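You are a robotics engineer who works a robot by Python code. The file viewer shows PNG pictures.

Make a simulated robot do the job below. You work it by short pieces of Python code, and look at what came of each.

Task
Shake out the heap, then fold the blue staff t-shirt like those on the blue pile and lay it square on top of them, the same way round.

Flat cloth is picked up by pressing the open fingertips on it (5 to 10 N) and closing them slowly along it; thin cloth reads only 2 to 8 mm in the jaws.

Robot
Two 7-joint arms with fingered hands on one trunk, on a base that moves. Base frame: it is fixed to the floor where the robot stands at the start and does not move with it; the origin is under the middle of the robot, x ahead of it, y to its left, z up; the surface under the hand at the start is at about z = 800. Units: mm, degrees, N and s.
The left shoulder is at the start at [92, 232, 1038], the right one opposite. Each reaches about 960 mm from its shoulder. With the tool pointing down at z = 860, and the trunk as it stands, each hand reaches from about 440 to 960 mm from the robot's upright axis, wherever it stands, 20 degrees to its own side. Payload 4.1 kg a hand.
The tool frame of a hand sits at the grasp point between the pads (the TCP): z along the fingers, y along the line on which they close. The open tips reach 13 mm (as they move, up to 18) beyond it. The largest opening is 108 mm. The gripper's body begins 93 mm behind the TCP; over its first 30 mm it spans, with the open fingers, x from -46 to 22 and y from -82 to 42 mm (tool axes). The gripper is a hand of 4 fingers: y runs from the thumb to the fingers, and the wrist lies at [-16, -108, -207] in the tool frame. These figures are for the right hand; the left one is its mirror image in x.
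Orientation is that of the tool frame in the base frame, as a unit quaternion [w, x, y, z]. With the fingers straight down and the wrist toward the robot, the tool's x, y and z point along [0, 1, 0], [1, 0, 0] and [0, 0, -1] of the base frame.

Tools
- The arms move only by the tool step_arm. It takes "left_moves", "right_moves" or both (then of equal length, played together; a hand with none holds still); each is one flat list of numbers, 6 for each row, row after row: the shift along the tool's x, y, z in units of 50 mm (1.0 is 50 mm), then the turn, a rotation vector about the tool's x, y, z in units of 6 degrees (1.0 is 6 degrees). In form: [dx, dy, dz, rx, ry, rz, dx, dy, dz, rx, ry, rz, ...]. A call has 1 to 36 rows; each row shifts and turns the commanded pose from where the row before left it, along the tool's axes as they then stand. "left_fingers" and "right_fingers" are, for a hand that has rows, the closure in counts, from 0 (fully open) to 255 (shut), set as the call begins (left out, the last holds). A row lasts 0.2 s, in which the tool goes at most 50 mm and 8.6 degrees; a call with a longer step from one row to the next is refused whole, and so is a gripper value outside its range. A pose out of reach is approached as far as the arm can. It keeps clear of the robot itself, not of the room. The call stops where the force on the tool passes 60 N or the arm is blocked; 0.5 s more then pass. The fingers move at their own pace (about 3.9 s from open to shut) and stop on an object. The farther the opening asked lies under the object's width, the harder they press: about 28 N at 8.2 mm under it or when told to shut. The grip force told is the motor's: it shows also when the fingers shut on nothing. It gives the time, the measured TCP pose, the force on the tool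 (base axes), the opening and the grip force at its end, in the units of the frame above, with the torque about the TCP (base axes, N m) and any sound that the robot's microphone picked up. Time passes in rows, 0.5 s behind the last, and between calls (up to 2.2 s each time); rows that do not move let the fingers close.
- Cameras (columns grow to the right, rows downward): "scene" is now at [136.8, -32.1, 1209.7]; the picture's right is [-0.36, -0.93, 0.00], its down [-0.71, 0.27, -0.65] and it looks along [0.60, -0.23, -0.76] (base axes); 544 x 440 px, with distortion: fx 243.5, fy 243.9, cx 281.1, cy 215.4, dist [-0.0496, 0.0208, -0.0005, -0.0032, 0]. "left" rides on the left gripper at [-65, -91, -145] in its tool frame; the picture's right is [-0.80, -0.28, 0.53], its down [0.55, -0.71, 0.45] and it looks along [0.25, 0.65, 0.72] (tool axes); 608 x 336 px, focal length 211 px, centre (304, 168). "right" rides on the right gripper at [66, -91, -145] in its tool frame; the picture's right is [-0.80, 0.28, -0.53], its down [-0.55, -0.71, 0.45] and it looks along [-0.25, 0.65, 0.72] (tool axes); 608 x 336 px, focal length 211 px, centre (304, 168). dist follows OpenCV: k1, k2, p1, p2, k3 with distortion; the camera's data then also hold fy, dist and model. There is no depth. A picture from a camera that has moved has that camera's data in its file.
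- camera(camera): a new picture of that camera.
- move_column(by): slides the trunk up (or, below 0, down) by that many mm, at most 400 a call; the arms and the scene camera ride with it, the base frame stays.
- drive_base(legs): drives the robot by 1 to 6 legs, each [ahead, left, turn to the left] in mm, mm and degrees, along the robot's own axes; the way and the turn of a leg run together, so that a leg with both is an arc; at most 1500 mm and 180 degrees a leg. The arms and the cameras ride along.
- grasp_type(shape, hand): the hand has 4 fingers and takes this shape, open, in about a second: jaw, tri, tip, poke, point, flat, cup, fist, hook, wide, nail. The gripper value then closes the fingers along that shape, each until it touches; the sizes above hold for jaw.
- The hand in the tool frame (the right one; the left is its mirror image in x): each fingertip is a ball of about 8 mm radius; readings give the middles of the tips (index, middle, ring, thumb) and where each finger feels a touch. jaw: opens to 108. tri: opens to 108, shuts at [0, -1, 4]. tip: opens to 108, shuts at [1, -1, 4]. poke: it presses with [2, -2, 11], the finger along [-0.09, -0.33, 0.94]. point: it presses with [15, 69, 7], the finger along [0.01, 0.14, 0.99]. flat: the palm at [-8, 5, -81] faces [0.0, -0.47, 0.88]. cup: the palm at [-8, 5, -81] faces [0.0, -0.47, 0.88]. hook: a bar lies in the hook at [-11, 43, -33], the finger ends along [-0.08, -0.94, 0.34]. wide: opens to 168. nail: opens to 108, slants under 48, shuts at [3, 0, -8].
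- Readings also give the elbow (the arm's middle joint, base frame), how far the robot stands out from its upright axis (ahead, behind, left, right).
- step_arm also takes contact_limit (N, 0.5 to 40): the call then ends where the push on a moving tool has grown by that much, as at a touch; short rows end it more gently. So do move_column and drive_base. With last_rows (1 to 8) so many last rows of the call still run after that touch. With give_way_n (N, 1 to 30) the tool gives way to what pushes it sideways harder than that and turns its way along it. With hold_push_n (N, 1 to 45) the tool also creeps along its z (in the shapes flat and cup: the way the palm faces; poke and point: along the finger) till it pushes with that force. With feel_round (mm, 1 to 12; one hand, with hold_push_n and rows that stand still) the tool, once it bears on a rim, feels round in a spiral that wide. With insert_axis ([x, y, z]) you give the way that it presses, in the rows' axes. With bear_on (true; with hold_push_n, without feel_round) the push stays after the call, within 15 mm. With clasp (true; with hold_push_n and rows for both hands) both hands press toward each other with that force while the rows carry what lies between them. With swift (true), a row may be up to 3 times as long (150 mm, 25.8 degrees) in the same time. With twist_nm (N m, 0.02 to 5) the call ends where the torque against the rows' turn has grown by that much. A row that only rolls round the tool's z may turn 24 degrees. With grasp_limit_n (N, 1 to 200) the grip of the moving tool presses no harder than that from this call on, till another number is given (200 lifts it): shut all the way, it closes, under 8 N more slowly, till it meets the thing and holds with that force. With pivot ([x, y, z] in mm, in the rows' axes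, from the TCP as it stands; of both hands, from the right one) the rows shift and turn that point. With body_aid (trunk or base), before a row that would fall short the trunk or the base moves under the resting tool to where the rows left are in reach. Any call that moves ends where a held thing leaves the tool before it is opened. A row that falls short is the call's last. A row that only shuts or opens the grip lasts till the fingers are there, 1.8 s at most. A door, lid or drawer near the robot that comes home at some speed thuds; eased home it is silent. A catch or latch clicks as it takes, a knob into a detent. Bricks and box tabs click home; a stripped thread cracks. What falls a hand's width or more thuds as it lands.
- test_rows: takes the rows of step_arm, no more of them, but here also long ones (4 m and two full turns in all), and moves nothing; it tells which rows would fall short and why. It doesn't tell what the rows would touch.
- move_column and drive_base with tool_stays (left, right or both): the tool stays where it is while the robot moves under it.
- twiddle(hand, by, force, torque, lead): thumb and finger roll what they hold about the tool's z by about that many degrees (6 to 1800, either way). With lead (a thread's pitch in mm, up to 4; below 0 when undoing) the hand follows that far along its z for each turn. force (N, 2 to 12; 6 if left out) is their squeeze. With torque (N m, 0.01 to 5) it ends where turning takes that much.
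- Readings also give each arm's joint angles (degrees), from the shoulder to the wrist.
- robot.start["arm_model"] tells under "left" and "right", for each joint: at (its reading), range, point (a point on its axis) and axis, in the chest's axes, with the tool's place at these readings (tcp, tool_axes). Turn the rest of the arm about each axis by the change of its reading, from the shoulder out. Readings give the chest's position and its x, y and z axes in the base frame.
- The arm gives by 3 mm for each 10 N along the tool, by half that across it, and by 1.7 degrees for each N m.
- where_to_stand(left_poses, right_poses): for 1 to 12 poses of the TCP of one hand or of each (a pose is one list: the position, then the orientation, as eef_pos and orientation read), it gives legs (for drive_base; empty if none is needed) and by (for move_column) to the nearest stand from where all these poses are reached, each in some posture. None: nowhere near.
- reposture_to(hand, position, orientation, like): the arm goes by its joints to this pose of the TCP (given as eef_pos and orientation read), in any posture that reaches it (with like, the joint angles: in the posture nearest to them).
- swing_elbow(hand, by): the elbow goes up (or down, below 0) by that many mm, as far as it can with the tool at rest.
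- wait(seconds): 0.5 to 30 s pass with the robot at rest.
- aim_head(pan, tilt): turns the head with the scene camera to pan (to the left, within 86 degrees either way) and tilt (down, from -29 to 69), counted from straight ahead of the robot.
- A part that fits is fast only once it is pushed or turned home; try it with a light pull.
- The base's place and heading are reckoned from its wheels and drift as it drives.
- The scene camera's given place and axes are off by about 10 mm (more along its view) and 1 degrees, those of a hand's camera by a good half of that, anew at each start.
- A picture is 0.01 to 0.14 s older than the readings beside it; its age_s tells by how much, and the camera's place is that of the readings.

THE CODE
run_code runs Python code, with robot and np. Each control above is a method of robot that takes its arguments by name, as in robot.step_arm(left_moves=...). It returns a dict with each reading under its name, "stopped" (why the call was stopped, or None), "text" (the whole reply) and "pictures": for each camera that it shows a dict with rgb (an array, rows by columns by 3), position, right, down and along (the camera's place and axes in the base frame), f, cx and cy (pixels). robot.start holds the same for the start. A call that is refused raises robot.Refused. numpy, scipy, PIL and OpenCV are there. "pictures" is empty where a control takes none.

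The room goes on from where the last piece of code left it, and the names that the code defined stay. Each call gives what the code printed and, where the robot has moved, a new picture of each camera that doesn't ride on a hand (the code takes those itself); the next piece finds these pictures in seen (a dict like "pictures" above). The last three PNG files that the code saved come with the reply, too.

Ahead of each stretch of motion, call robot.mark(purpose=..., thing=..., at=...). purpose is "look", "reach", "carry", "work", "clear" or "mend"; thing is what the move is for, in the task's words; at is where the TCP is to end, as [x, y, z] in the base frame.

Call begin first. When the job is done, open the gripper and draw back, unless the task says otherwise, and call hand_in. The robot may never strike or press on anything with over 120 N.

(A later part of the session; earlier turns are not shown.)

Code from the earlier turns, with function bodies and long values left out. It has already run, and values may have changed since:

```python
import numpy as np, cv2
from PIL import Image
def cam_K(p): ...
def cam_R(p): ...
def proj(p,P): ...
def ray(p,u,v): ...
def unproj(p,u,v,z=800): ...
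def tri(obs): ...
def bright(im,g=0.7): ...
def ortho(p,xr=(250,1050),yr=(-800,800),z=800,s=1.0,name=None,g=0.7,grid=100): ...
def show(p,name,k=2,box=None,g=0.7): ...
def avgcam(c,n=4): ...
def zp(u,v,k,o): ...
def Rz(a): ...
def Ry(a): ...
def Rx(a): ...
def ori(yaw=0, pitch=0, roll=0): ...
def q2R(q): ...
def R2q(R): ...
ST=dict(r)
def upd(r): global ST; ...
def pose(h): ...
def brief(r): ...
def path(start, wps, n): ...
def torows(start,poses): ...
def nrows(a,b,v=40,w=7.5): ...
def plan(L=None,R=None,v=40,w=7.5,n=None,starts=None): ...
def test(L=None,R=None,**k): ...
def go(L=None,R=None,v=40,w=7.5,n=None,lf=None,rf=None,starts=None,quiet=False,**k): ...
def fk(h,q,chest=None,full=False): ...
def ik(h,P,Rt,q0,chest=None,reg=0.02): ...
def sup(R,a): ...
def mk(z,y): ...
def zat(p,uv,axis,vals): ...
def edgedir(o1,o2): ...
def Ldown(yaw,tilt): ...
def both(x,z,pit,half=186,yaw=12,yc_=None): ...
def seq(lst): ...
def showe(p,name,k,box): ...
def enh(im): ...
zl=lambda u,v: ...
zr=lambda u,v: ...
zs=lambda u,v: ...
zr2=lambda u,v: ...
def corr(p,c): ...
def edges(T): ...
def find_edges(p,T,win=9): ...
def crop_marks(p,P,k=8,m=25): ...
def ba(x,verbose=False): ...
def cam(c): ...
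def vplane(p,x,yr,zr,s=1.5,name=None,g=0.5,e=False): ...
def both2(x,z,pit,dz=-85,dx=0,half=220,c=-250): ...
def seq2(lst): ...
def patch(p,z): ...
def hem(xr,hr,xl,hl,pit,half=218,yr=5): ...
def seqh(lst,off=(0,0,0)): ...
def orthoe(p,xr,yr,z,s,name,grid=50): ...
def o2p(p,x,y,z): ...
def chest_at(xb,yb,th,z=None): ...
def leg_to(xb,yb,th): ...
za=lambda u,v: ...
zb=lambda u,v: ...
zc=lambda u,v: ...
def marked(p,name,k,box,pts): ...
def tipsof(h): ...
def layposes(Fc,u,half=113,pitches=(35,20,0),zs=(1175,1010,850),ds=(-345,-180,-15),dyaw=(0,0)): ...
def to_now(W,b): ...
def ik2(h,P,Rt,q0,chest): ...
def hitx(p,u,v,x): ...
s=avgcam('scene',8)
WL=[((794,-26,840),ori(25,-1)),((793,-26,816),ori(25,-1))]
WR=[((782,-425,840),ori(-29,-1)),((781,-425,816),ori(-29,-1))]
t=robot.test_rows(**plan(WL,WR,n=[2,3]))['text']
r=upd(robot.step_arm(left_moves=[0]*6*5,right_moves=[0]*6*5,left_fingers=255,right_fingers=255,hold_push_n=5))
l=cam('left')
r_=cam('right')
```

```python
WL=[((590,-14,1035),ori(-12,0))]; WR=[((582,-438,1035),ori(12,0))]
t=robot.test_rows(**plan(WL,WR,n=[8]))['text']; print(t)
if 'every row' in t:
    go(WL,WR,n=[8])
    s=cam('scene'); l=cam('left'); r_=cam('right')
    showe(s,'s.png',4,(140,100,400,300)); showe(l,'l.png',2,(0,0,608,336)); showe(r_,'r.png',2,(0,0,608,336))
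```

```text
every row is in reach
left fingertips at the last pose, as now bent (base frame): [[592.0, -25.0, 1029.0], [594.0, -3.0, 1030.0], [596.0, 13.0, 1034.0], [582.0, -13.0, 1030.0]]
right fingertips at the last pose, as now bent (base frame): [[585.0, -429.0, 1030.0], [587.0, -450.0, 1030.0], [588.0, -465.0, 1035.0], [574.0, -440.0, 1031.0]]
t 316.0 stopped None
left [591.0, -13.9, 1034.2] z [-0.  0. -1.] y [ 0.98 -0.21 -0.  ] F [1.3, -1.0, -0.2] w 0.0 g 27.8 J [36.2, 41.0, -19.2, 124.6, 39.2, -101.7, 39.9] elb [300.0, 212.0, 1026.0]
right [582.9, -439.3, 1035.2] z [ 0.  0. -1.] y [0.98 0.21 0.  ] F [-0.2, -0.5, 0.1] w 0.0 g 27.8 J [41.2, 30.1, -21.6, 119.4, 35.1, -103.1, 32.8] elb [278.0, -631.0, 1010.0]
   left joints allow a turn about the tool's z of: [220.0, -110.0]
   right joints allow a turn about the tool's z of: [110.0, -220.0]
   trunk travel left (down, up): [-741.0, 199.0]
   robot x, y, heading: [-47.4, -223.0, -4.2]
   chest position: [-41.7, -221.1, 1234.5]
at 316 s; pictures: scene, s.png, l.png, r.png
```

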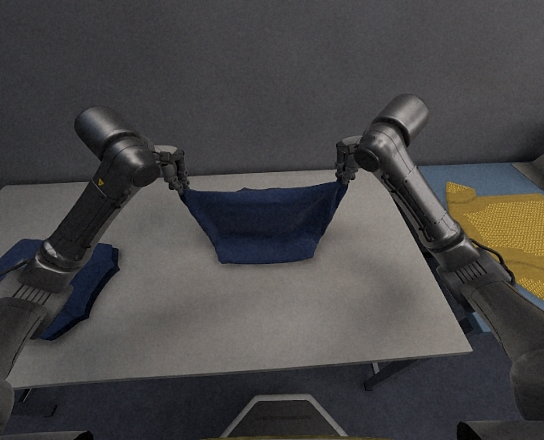

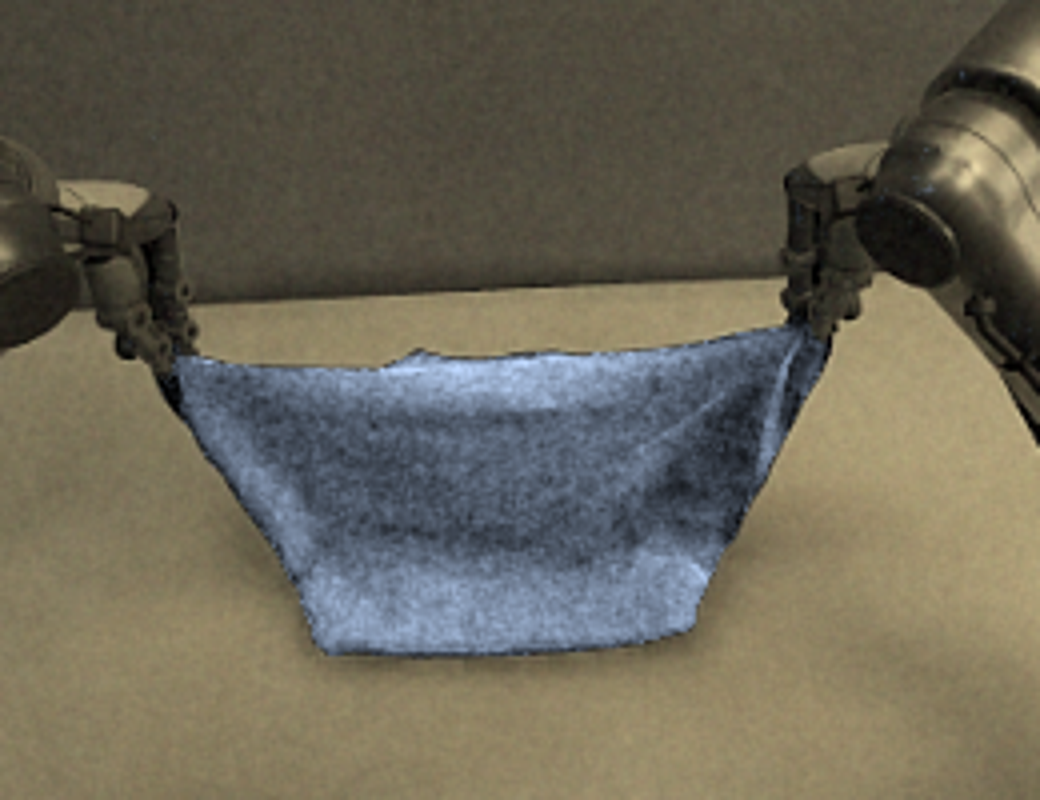

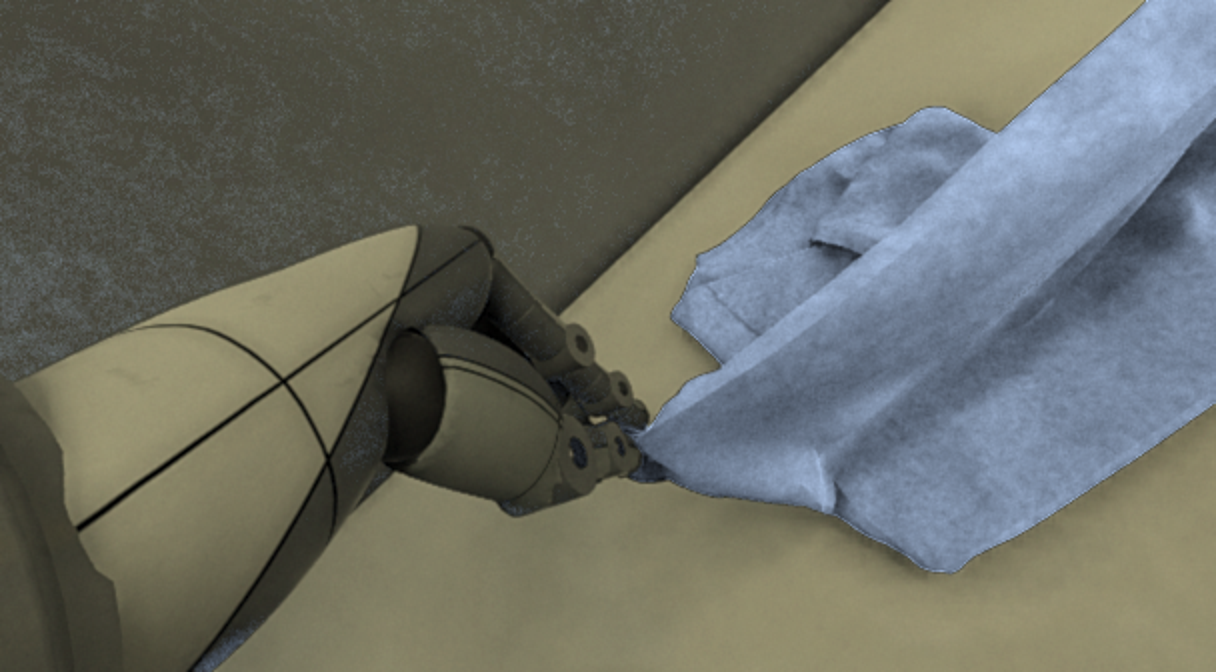

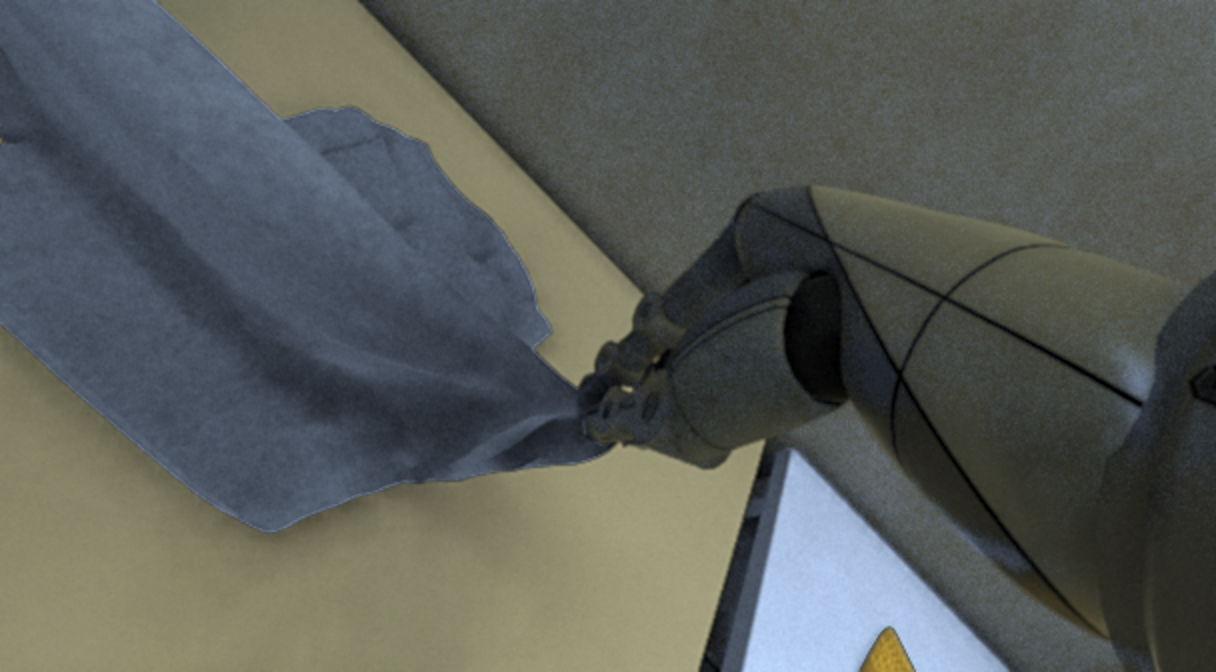

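```python
x0,y0,t0=ST['robot x, y, heading']
r=upd(robot.drive_base(legs=[leg_to(x0-215,y0+2,t0)])); brief(r)
WL=[((255,-24,925),ori(-40,0))]; WR=[((247,-428,925),ori(40,0))]
t=robot.test_rows(**plan(WL,WR,n=[7]))['text']; print(t)
if 'every row' in t:
    go(WL,WR,n=[7])
s=avgcam('scene',3); l=cam('left'); r_=cam('right')
orthoe(s,(100,950),(-500,50),805,1.2,'s.png',50); showe(l,'l.png',2,(0,0,608,336)); showe(r_,'r.png',2,(0,0,608,336))
```

```text
t 319.7 stopped None
left [373.0, -12.6, 1034.4] z [ 0.  0. -1.] y [ 0.98 -0.21  0.  ] F [0.6, 1.1, 0.7] w 0.0 g 28.2 J [36.1, 41.1, -19.1, 124.8, 39.1, -101.6, 39.9] elb [82.0, 214.0, 1025.0]
right [363.9, -437.7, 1034.4] z [ 0.  0. -1.] y [0.98 0.21 0.  ] F [-0.9, 1.1, 1.1] w 0.0 g 28.1 J [41.2, 30.0, -21.6, 119.3, 35.2, -103.3, 32.9] elb [59.0, -629.0, 1010.0]
   trunk travel left (down, up): [-741.0, 199.0]
   robot x, y, heading: [-267.6, -218.7, -4.0]
   chest position: [-260.0, -218.4, 1234.5]
every row is in reach
left fingertips at the last pose, as now bent (base frame): [[251.0, -34.0, 920.0], [264.0, -16.0, 921.0], [273.0, -2.0, 925.0], [248.0, -20.0, 921.0]]
right fingertips at the last pose, as now bent (base frame): [[244.0, -418.0, 920.0], [256.0, -436.0, 920.0], [264.0, -449.0, 925.0], [241.0, -432.0, 921.0]]
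t 321.9 stopped None
left [255.1, -24.1, 925.5] z [ 0.01  0.   -1.  ] y [ 0.77 -0.64  0.  ] F [-1.7, 1.6, -0.6] w 0.0 g 28.0 J [14.0, 45.2, -19.8, 137.7, 44.6, -84.1, 17.7] elb [-43.0, 265.0, 975.0]
right [246.6, -428.0, 925.1] z [-0.  0. -1.] y [ 0.77  0.64 -0.  ] F [1.5, -0.7, 0.8] w 0.0 g 28.2 J [20.5, 35.8, -22.7, 133.0, 45.0, -89.1, 10.8] elb [-65.0, -677.0, 950.0]
   left joints allow a turn about the tool's z of: [230.0, -50.0]
   right joints allow a turn about the tool's z of: [80.0, -220.0]
   trunk travel left (down, up): [-741.0, 199.0]
   robot x, y, heading: [-267.5, -218.7, -4.0]
   chest position: [-261.4, -218.4, 1234.5]
at 322 s; pictures: scene, s.png, l.png, r.png
```

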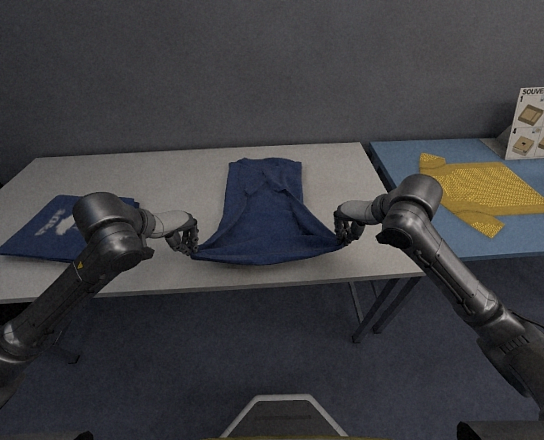

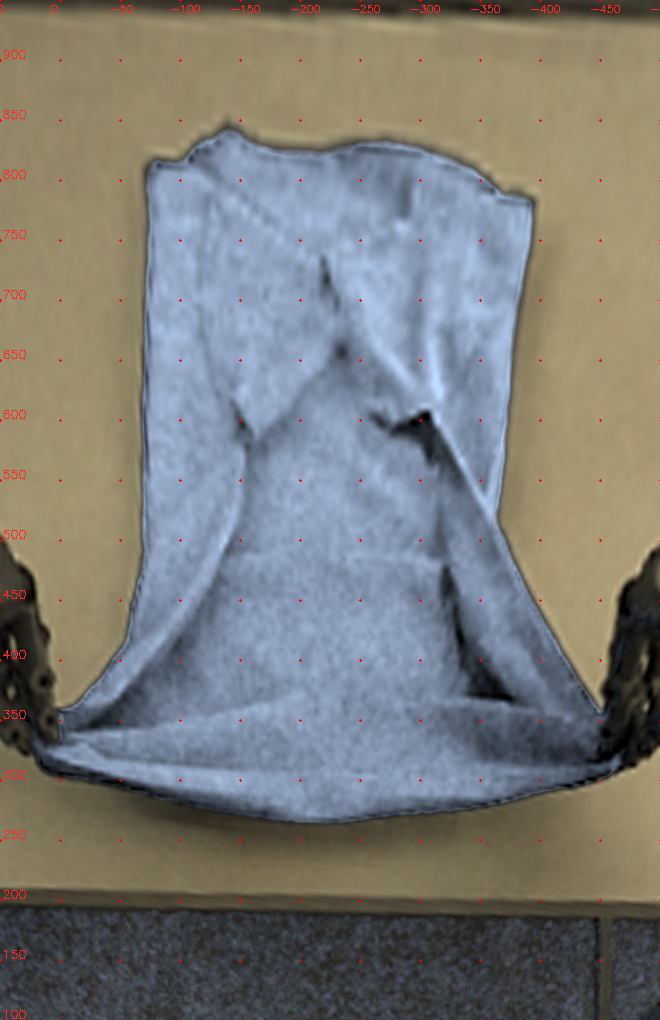

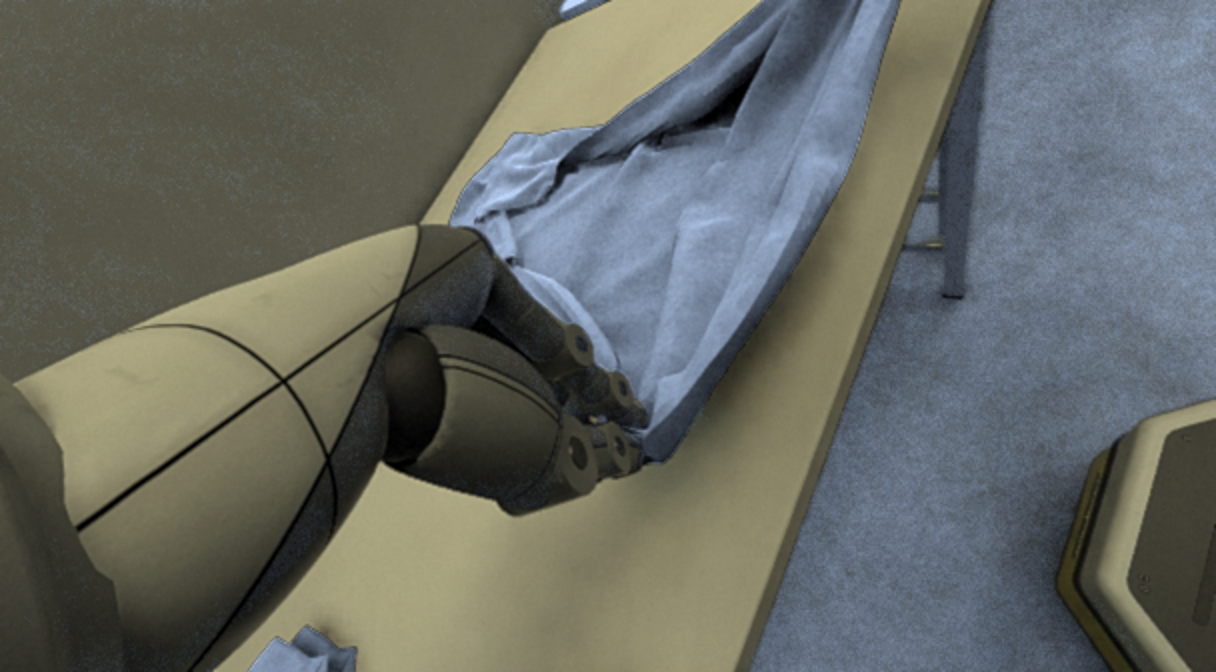

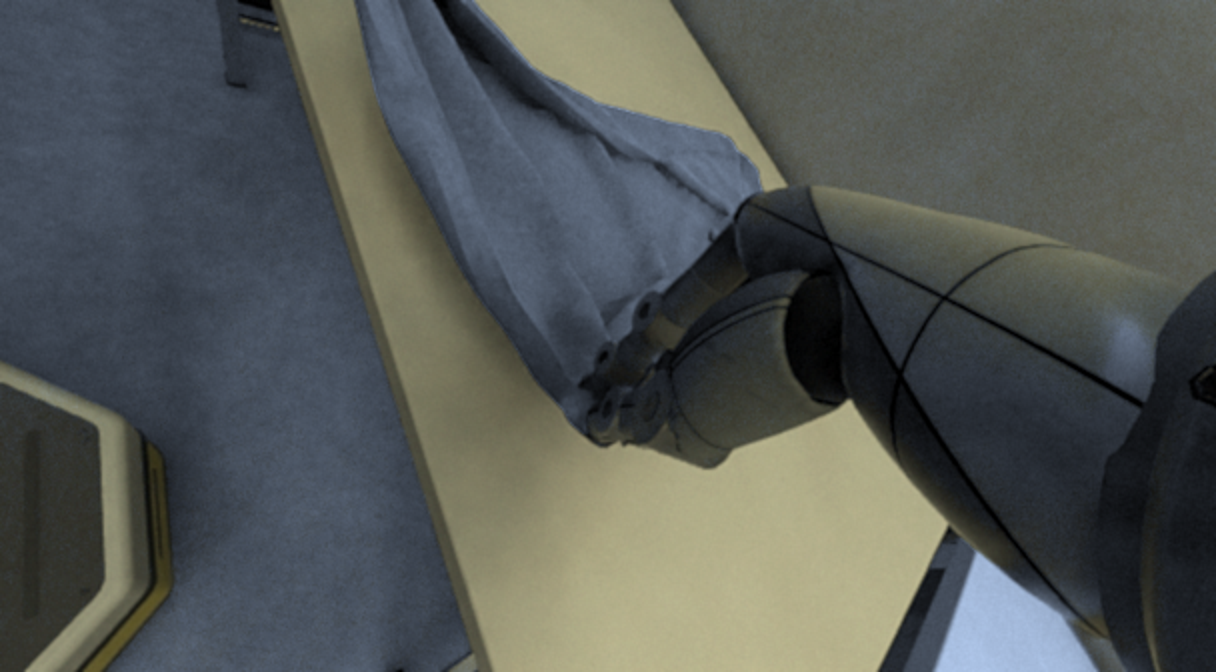

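```python
robot.mark(purpose='mend',thing='turn the hem flaps of the blue staff t-shirt in',at=[182,-278,826])
WL=[((213,-52,872),ori(-60,0)),((199,-93,880),ori(-85,0)),((192,-135,858),ori(-102,0)),((189,-168,826),ori(-112,0))]
WR=[((205,-395,872),ori(60,0)),((191,-354,880),ori(85,0)),((183,-312,858),ori(102,0)),((180,-280,826),ori(112,0))]
t=robot.test_rows(**plan(WL,WR,n=[4,4,3,3]))['text']; print(t)
if 'every row' in t:
    go(WL[:2],WR[:2],n=[4,4])
s=avgcam('scene',3); l=cam('left'); r_=cam('right')
orthoe(s,(100,950),(-500,50),805,1.2,'s.png',50); showe(l,'l.png',2,(0,0,608,336)); showe(r_,'r.png',2,(0,0,608,336))
```

```text
every row is in reach
left fingertips at the last pose, as now bent (base frame): [[177.0, -169.0, 821.0], [199.0, -174.0, 822.0], [214.0, -178.0, 826.0], [190.0, -160.0, 822.0]]
right fingertips at the last pose, as now bent (base frame): [[170.0, -280.0, 821.0], [191.0, -274.0, 821.0], [205.0, -270.0, 826.0], [182.0, -287.0, 822.0]]
t 325.4 stopped None
left [198.8, -92.5, 879.6] z [-0.01 -0.   -1.  ] y [ 0.09 -1.    0.  ] F [-0.5, 0.8, 1.0] w 0.0 g 28.0 J [19.5, 47.4, -29.8, 133.5, 69.1, -77.2, -19.1] elb [-14.0, 266.0, 992.0]
right [191.9, -354.4, 879.8] z [ 0. -0. -1.] y [0.09 1.   0.  ] F [-0.1, -0.3, -0.4] w 0.0 g 28.8 J [24.8, 37.3, -32.4, 129.2, 68.0, -84.3, -23.5] elb [-42.0, -680.0, 964.0]
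   left joints allow a turn about the tool's z of: [240.0, -120.0]
   right joints allow a turn about the tool's z of: [120.0, -240.0]
   trunk travel left (down, up): [-741.0, 199.0]
   robot x, y, heading: [-267.5, -218.7, -4.0]
   chest position: [-261.7, -218.4, 1234.2]
at 325 s; pictures: scene, s.png, l.png, r.png
```

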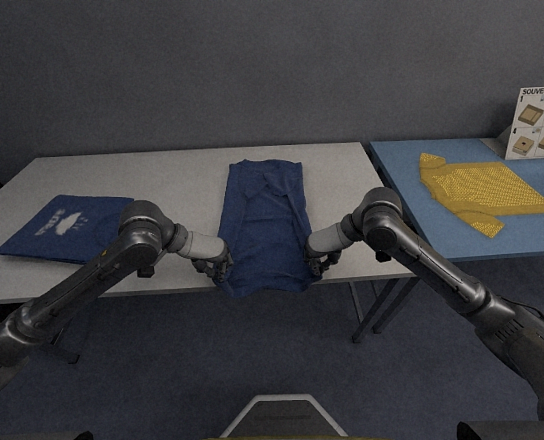

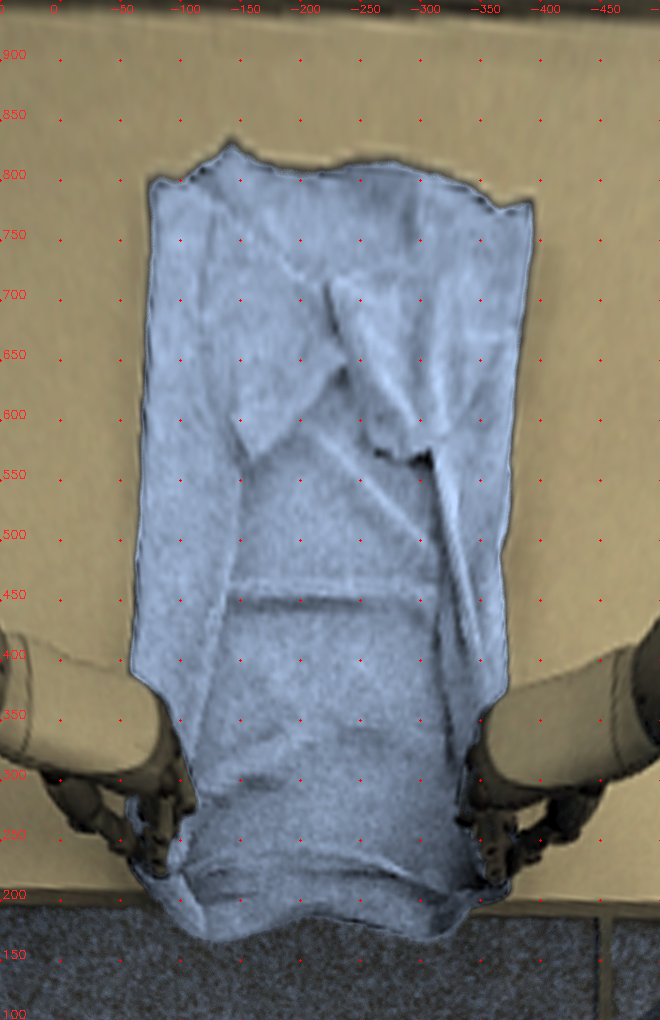

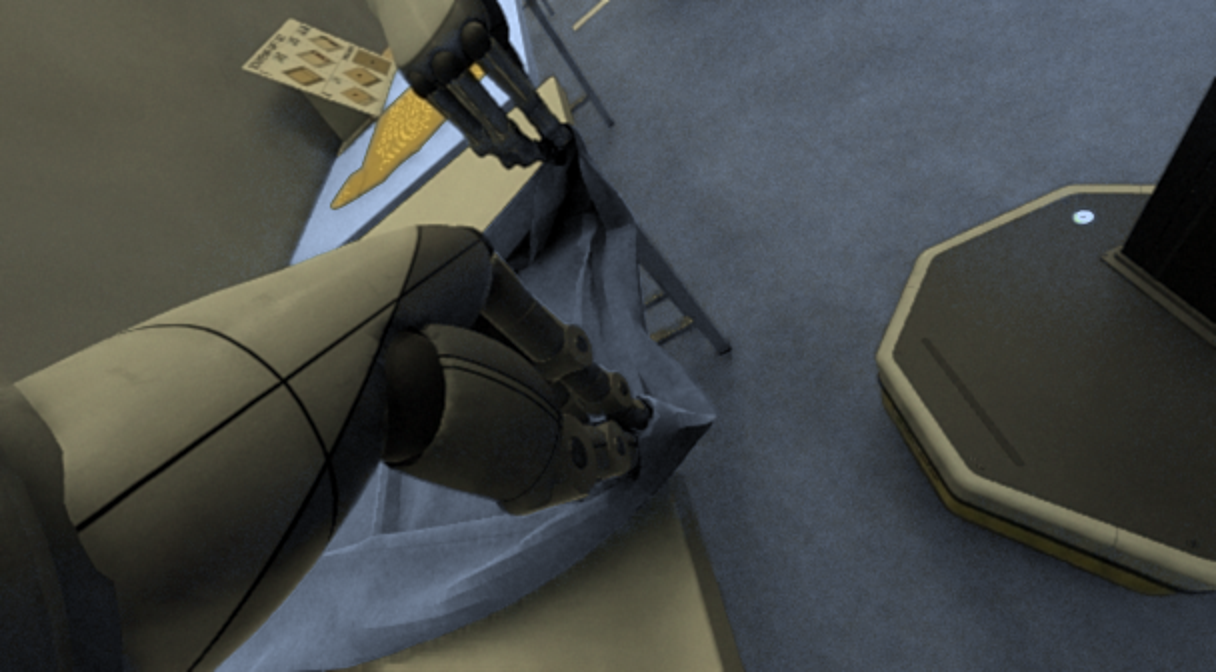

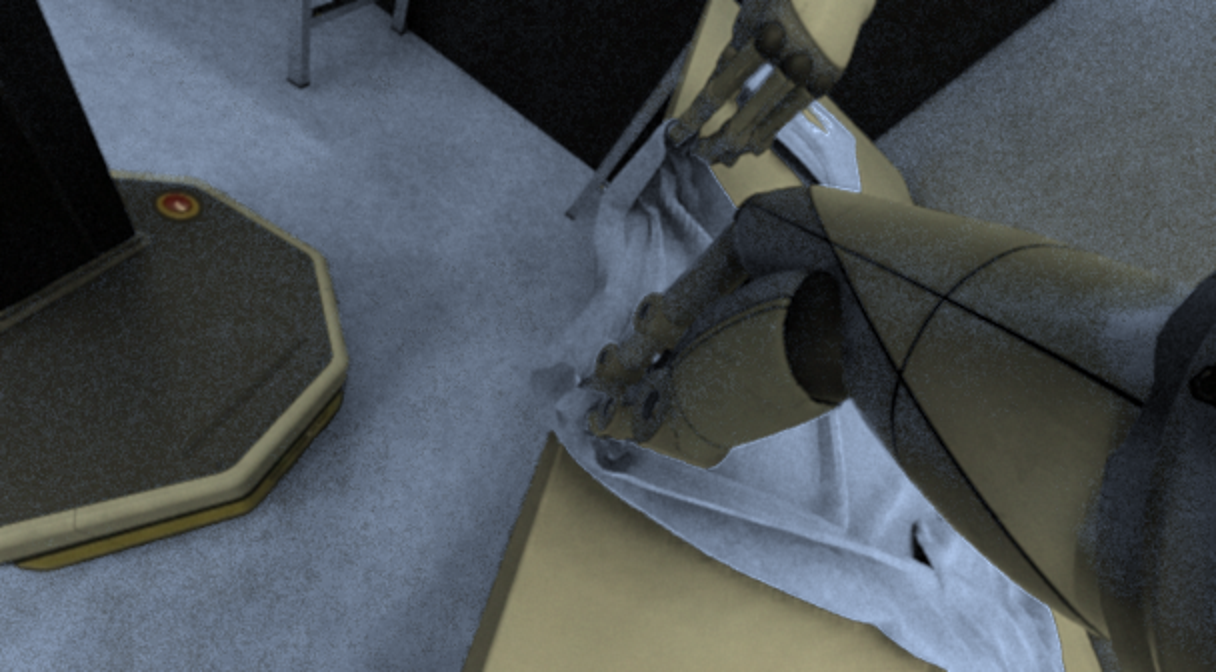

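```python
WL=[((196,-137,858),ori(-102,0)),((194,-171,826),ori(-112,0))]
WR=[((188,-310,858),ori(102,0)),((186,-274,826),ori(112,0))]
t=robot.test_rows(**plan(WL,WR,n=[3,3]))['text']; print(t)
if 'every row' in t:
    go(WL,WR,n=[3,3])
s=avgcam('scene',3); l=cam('left'); r_=cam('right')
orthoe(s,(100,950),(-500,50),805,1.2,'s.png',50); showe(l,'l.png',2,(0,0,608,336)); showe(r_,'r.png',2,(0,0,608,336))
```

```text
every row is in reach
left fingertips at the last pose, as now bent (base frame): [[183.0, -172.0, 821.0], [204.0, -178.0, 822.0], [220.0, -182.0, 826.0], [196.0, -163.0, 822.0]]
right fingertips at the last pose, as now bent (base frame): [[174.0, -274.0, 821.0], [195.0, -267.0, 821.0], [210.0, -264.0, 826.0], [186.0, -280.0, 823.0]]
t 327.1 stopped None
left [194.4, -171.7, 825.1] z [ 0.    0.01 -1.  ] y [-0.38 -0.93 -0.01] F [1.1, 2.2, 0.3] w 0.0 g 28.5 J [29.9, 37.7, -43.4, 120.5, 75.4, -80.2, -41.7] elb [49.0, 197.0, 980.0]
right [185.7, -273.6, 825.7] z [-0. -0. -1.] y [-0.38  0.93 -0.  ] F [1.8, -0.5, 1.0] w 0.0 g 27.4 J [32.9, 28.0, -44.4, 115.5, 74.4, -86.6, -45.6] elb [14.0, -617.0, 960.0]
   left joints allow a turn about the tool's z of: [120.0, -150.0]
   right joints allow a turn about the tool's z of: [130.0, -120.0]
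   trunk travel left (down, up): [-741.0, 199.0]
   robot x, y, heading: [-267.5, -218.7, -4.0]
   chest position: [-260.9, -218.3, 1235.2]
at 328 s; pictures: scene, s.png, l.png, r.png
```

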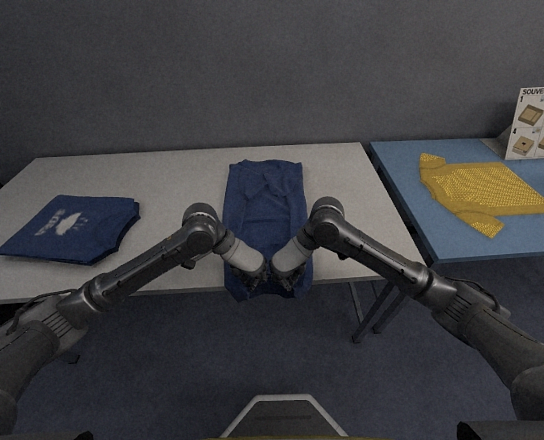

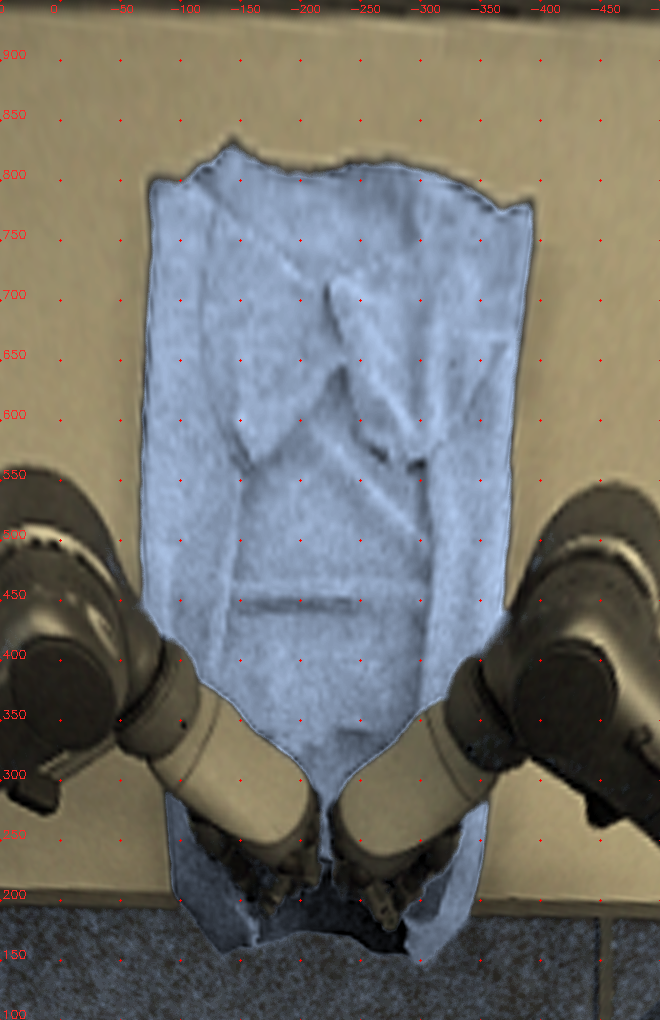

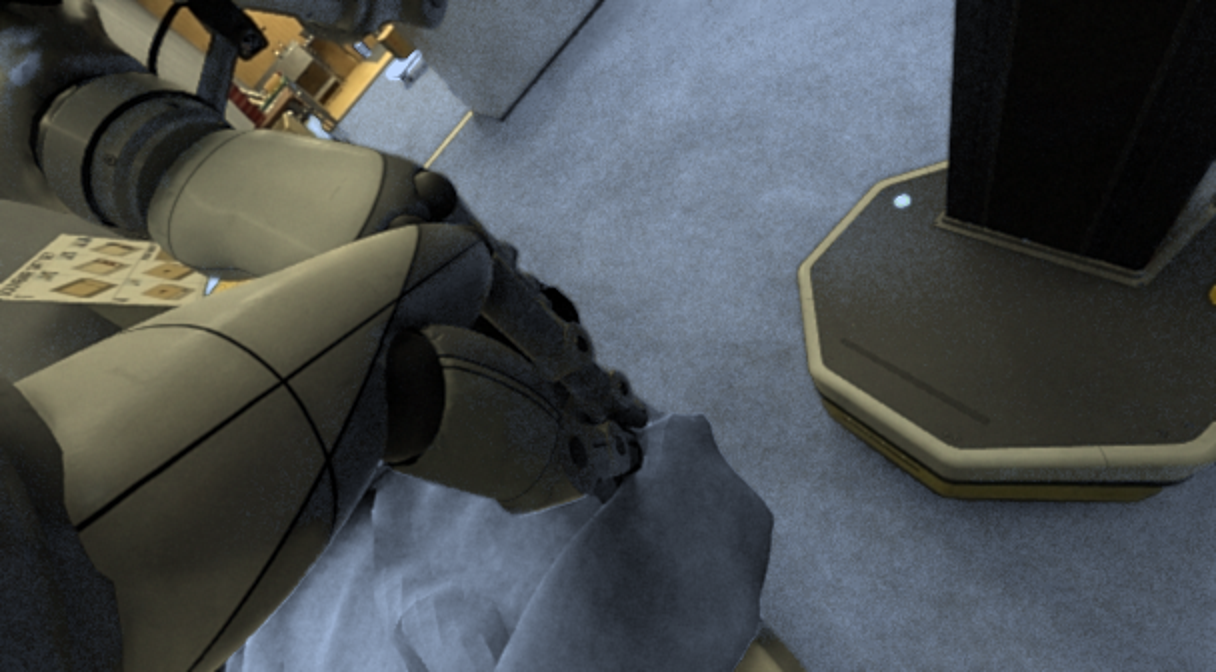

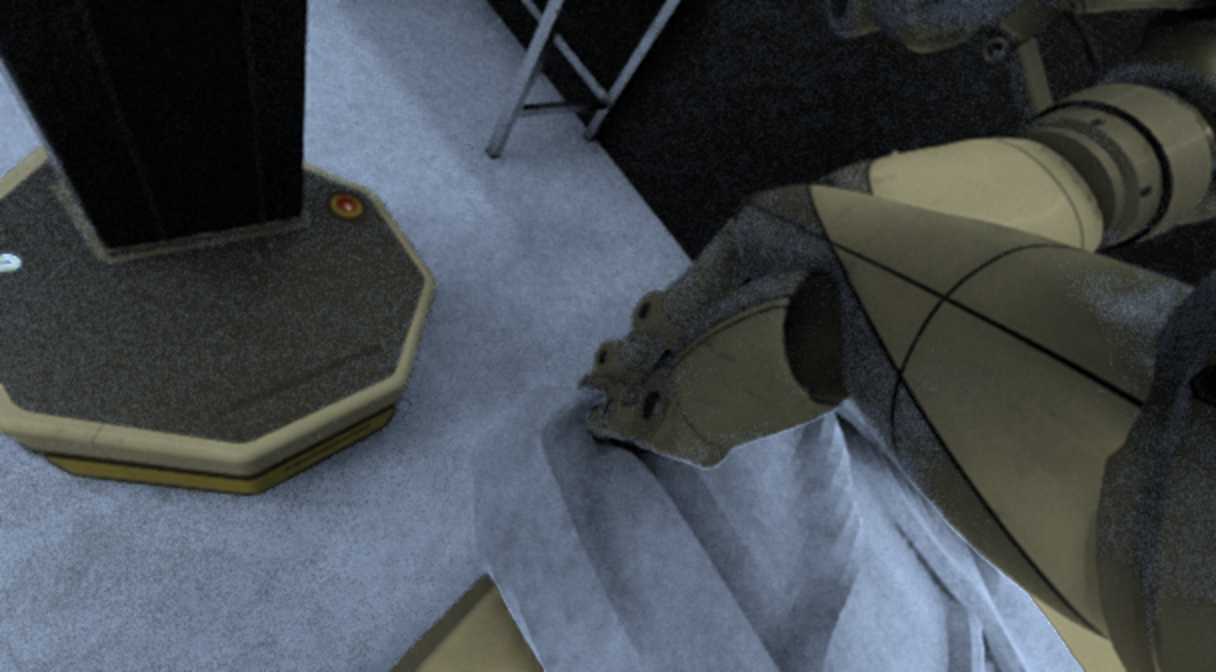

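```python
r=upd(robot.step_arm(left_moves=[0]*6*4,right_moves=[0]*6*4,left_fingers=190,right_fingers=190)); print(r['stopped'])
WL=[((194,-170,852),None),((225,-120,905),ori(-90)),((290,-40,930),ori(-70))]
WR=[((186,-275,852),None),((220,-325,905),ori(90)),((290,-405,930),ori(70))]
t=robot.test_rows(**plan(WL,WR,n=[2,3,3]))['text']; print(t)
if 'every row' in t:
    go(WL,WR,n=[2,3,3])
s=avgcam('scene',6); l=avgcam('left',3); r_=avgcam('right',3)
orthoe(s,(100,900),(-480,40),805,1.5,'s.png',50); showe(l,'l.png',2,(0,0,608,336)); showe(r_,'r.png',2,(0,0,608,336))
```

```text
None
every row is in reach
left fingertips at the last pose, as now bent (base frame): [[287.0, -73.0, 930.0], [305.0, -69.0, 929.0], [322.0, -61.0, 933.0], [282.0, -29.0, 932.0]]
right fingertips at the last pose, as now bent (base frame): [[289.0, -372.0, 929.0], [307.0, -379.0, 929.0], [323.0, -385.0, 932.0], [284.0, -417.0, 931.0]]
t 331.8 stopped None
left [288.8, -49.3, 934.3] z [ 0.01  0.02 -1.  ] y [ 0.33 -0.94 -0.01] F [-0.5, 1.4, 0.8] w 30.7 g 0.0 J [26.4, 49.5, -22.9, 125.7, 71.0, -79.3, -11.6] elb [23.0, 270.0, 1024.0]
right [290.9, -395.4, 933.2] z [-0.   -0.02 -1.  ] y [ 0.34  0.94 -0.02] F [0.5, 0.3, -0.5] w 29.8 g 0.0 J [33.9, 37.6, -26.3, 118.5, 68.8, -86.0, -16.0] elb [10.0, -678.0, 1000.0]
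   left joints allow a turn about the tool's z of: [190.0, -90.0]
   right joints allow a turn about the tool's z of: [90.0, -180.0]
   trunk travel left (down, up): [-741.0, 199.0]
   robot x, y, heading: [-267.5, -218.7, -4.0]
   chest position: [-261.1, -218.4, 1234.2]
at 332 s; pictures: scene, s.png, l.png, r.png
```

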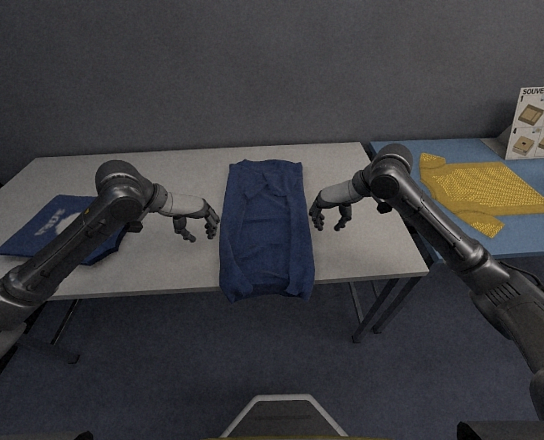

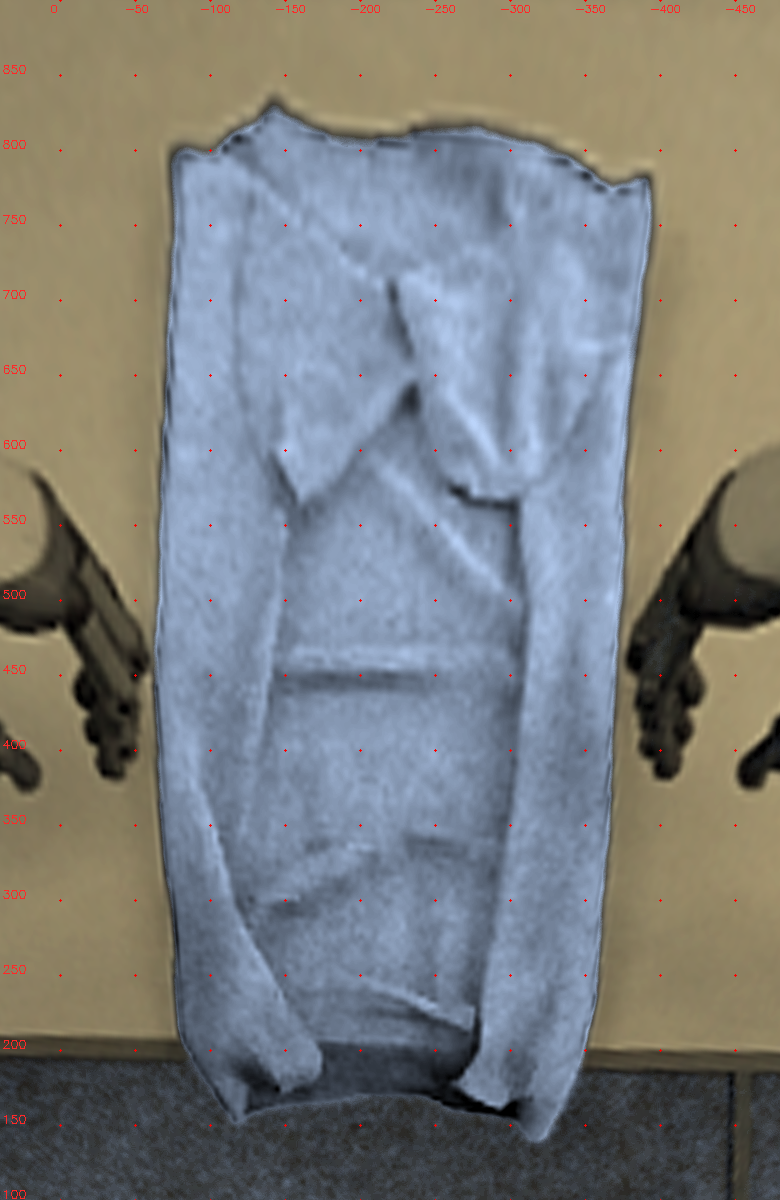

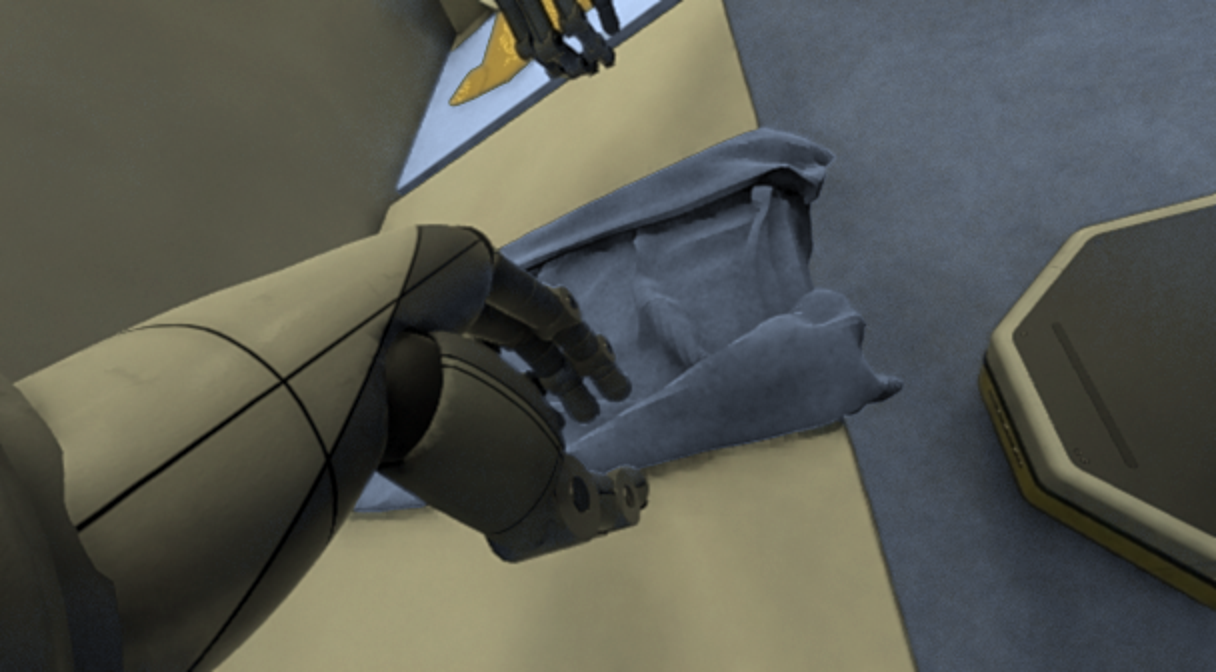

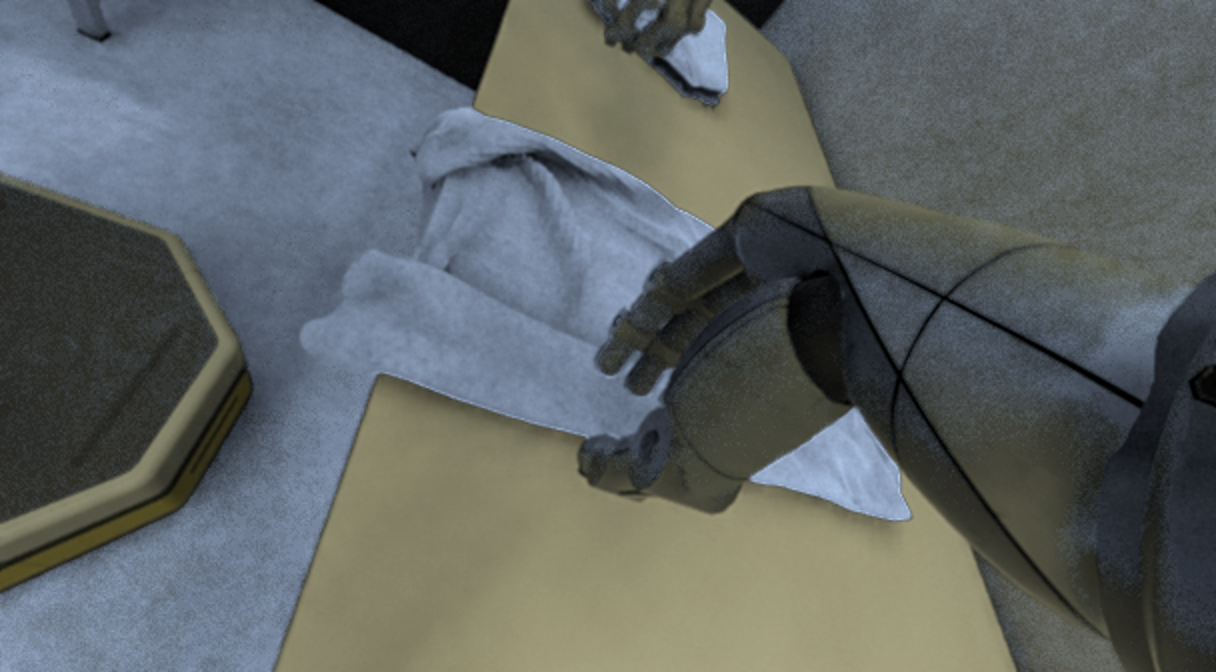

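```python
for z in (805,825):
    Image.fromarray(np.hstack([orthoe(p,(130,560),(-400,-40),z,1.35,None,50) for p in (l,s,r_)])).save('o%d.png'%z)
showe(s,'s.png',7,(205,150,330,310))
```

```text
at 332 s; pictures: o805.png, o825.png, s.png
```

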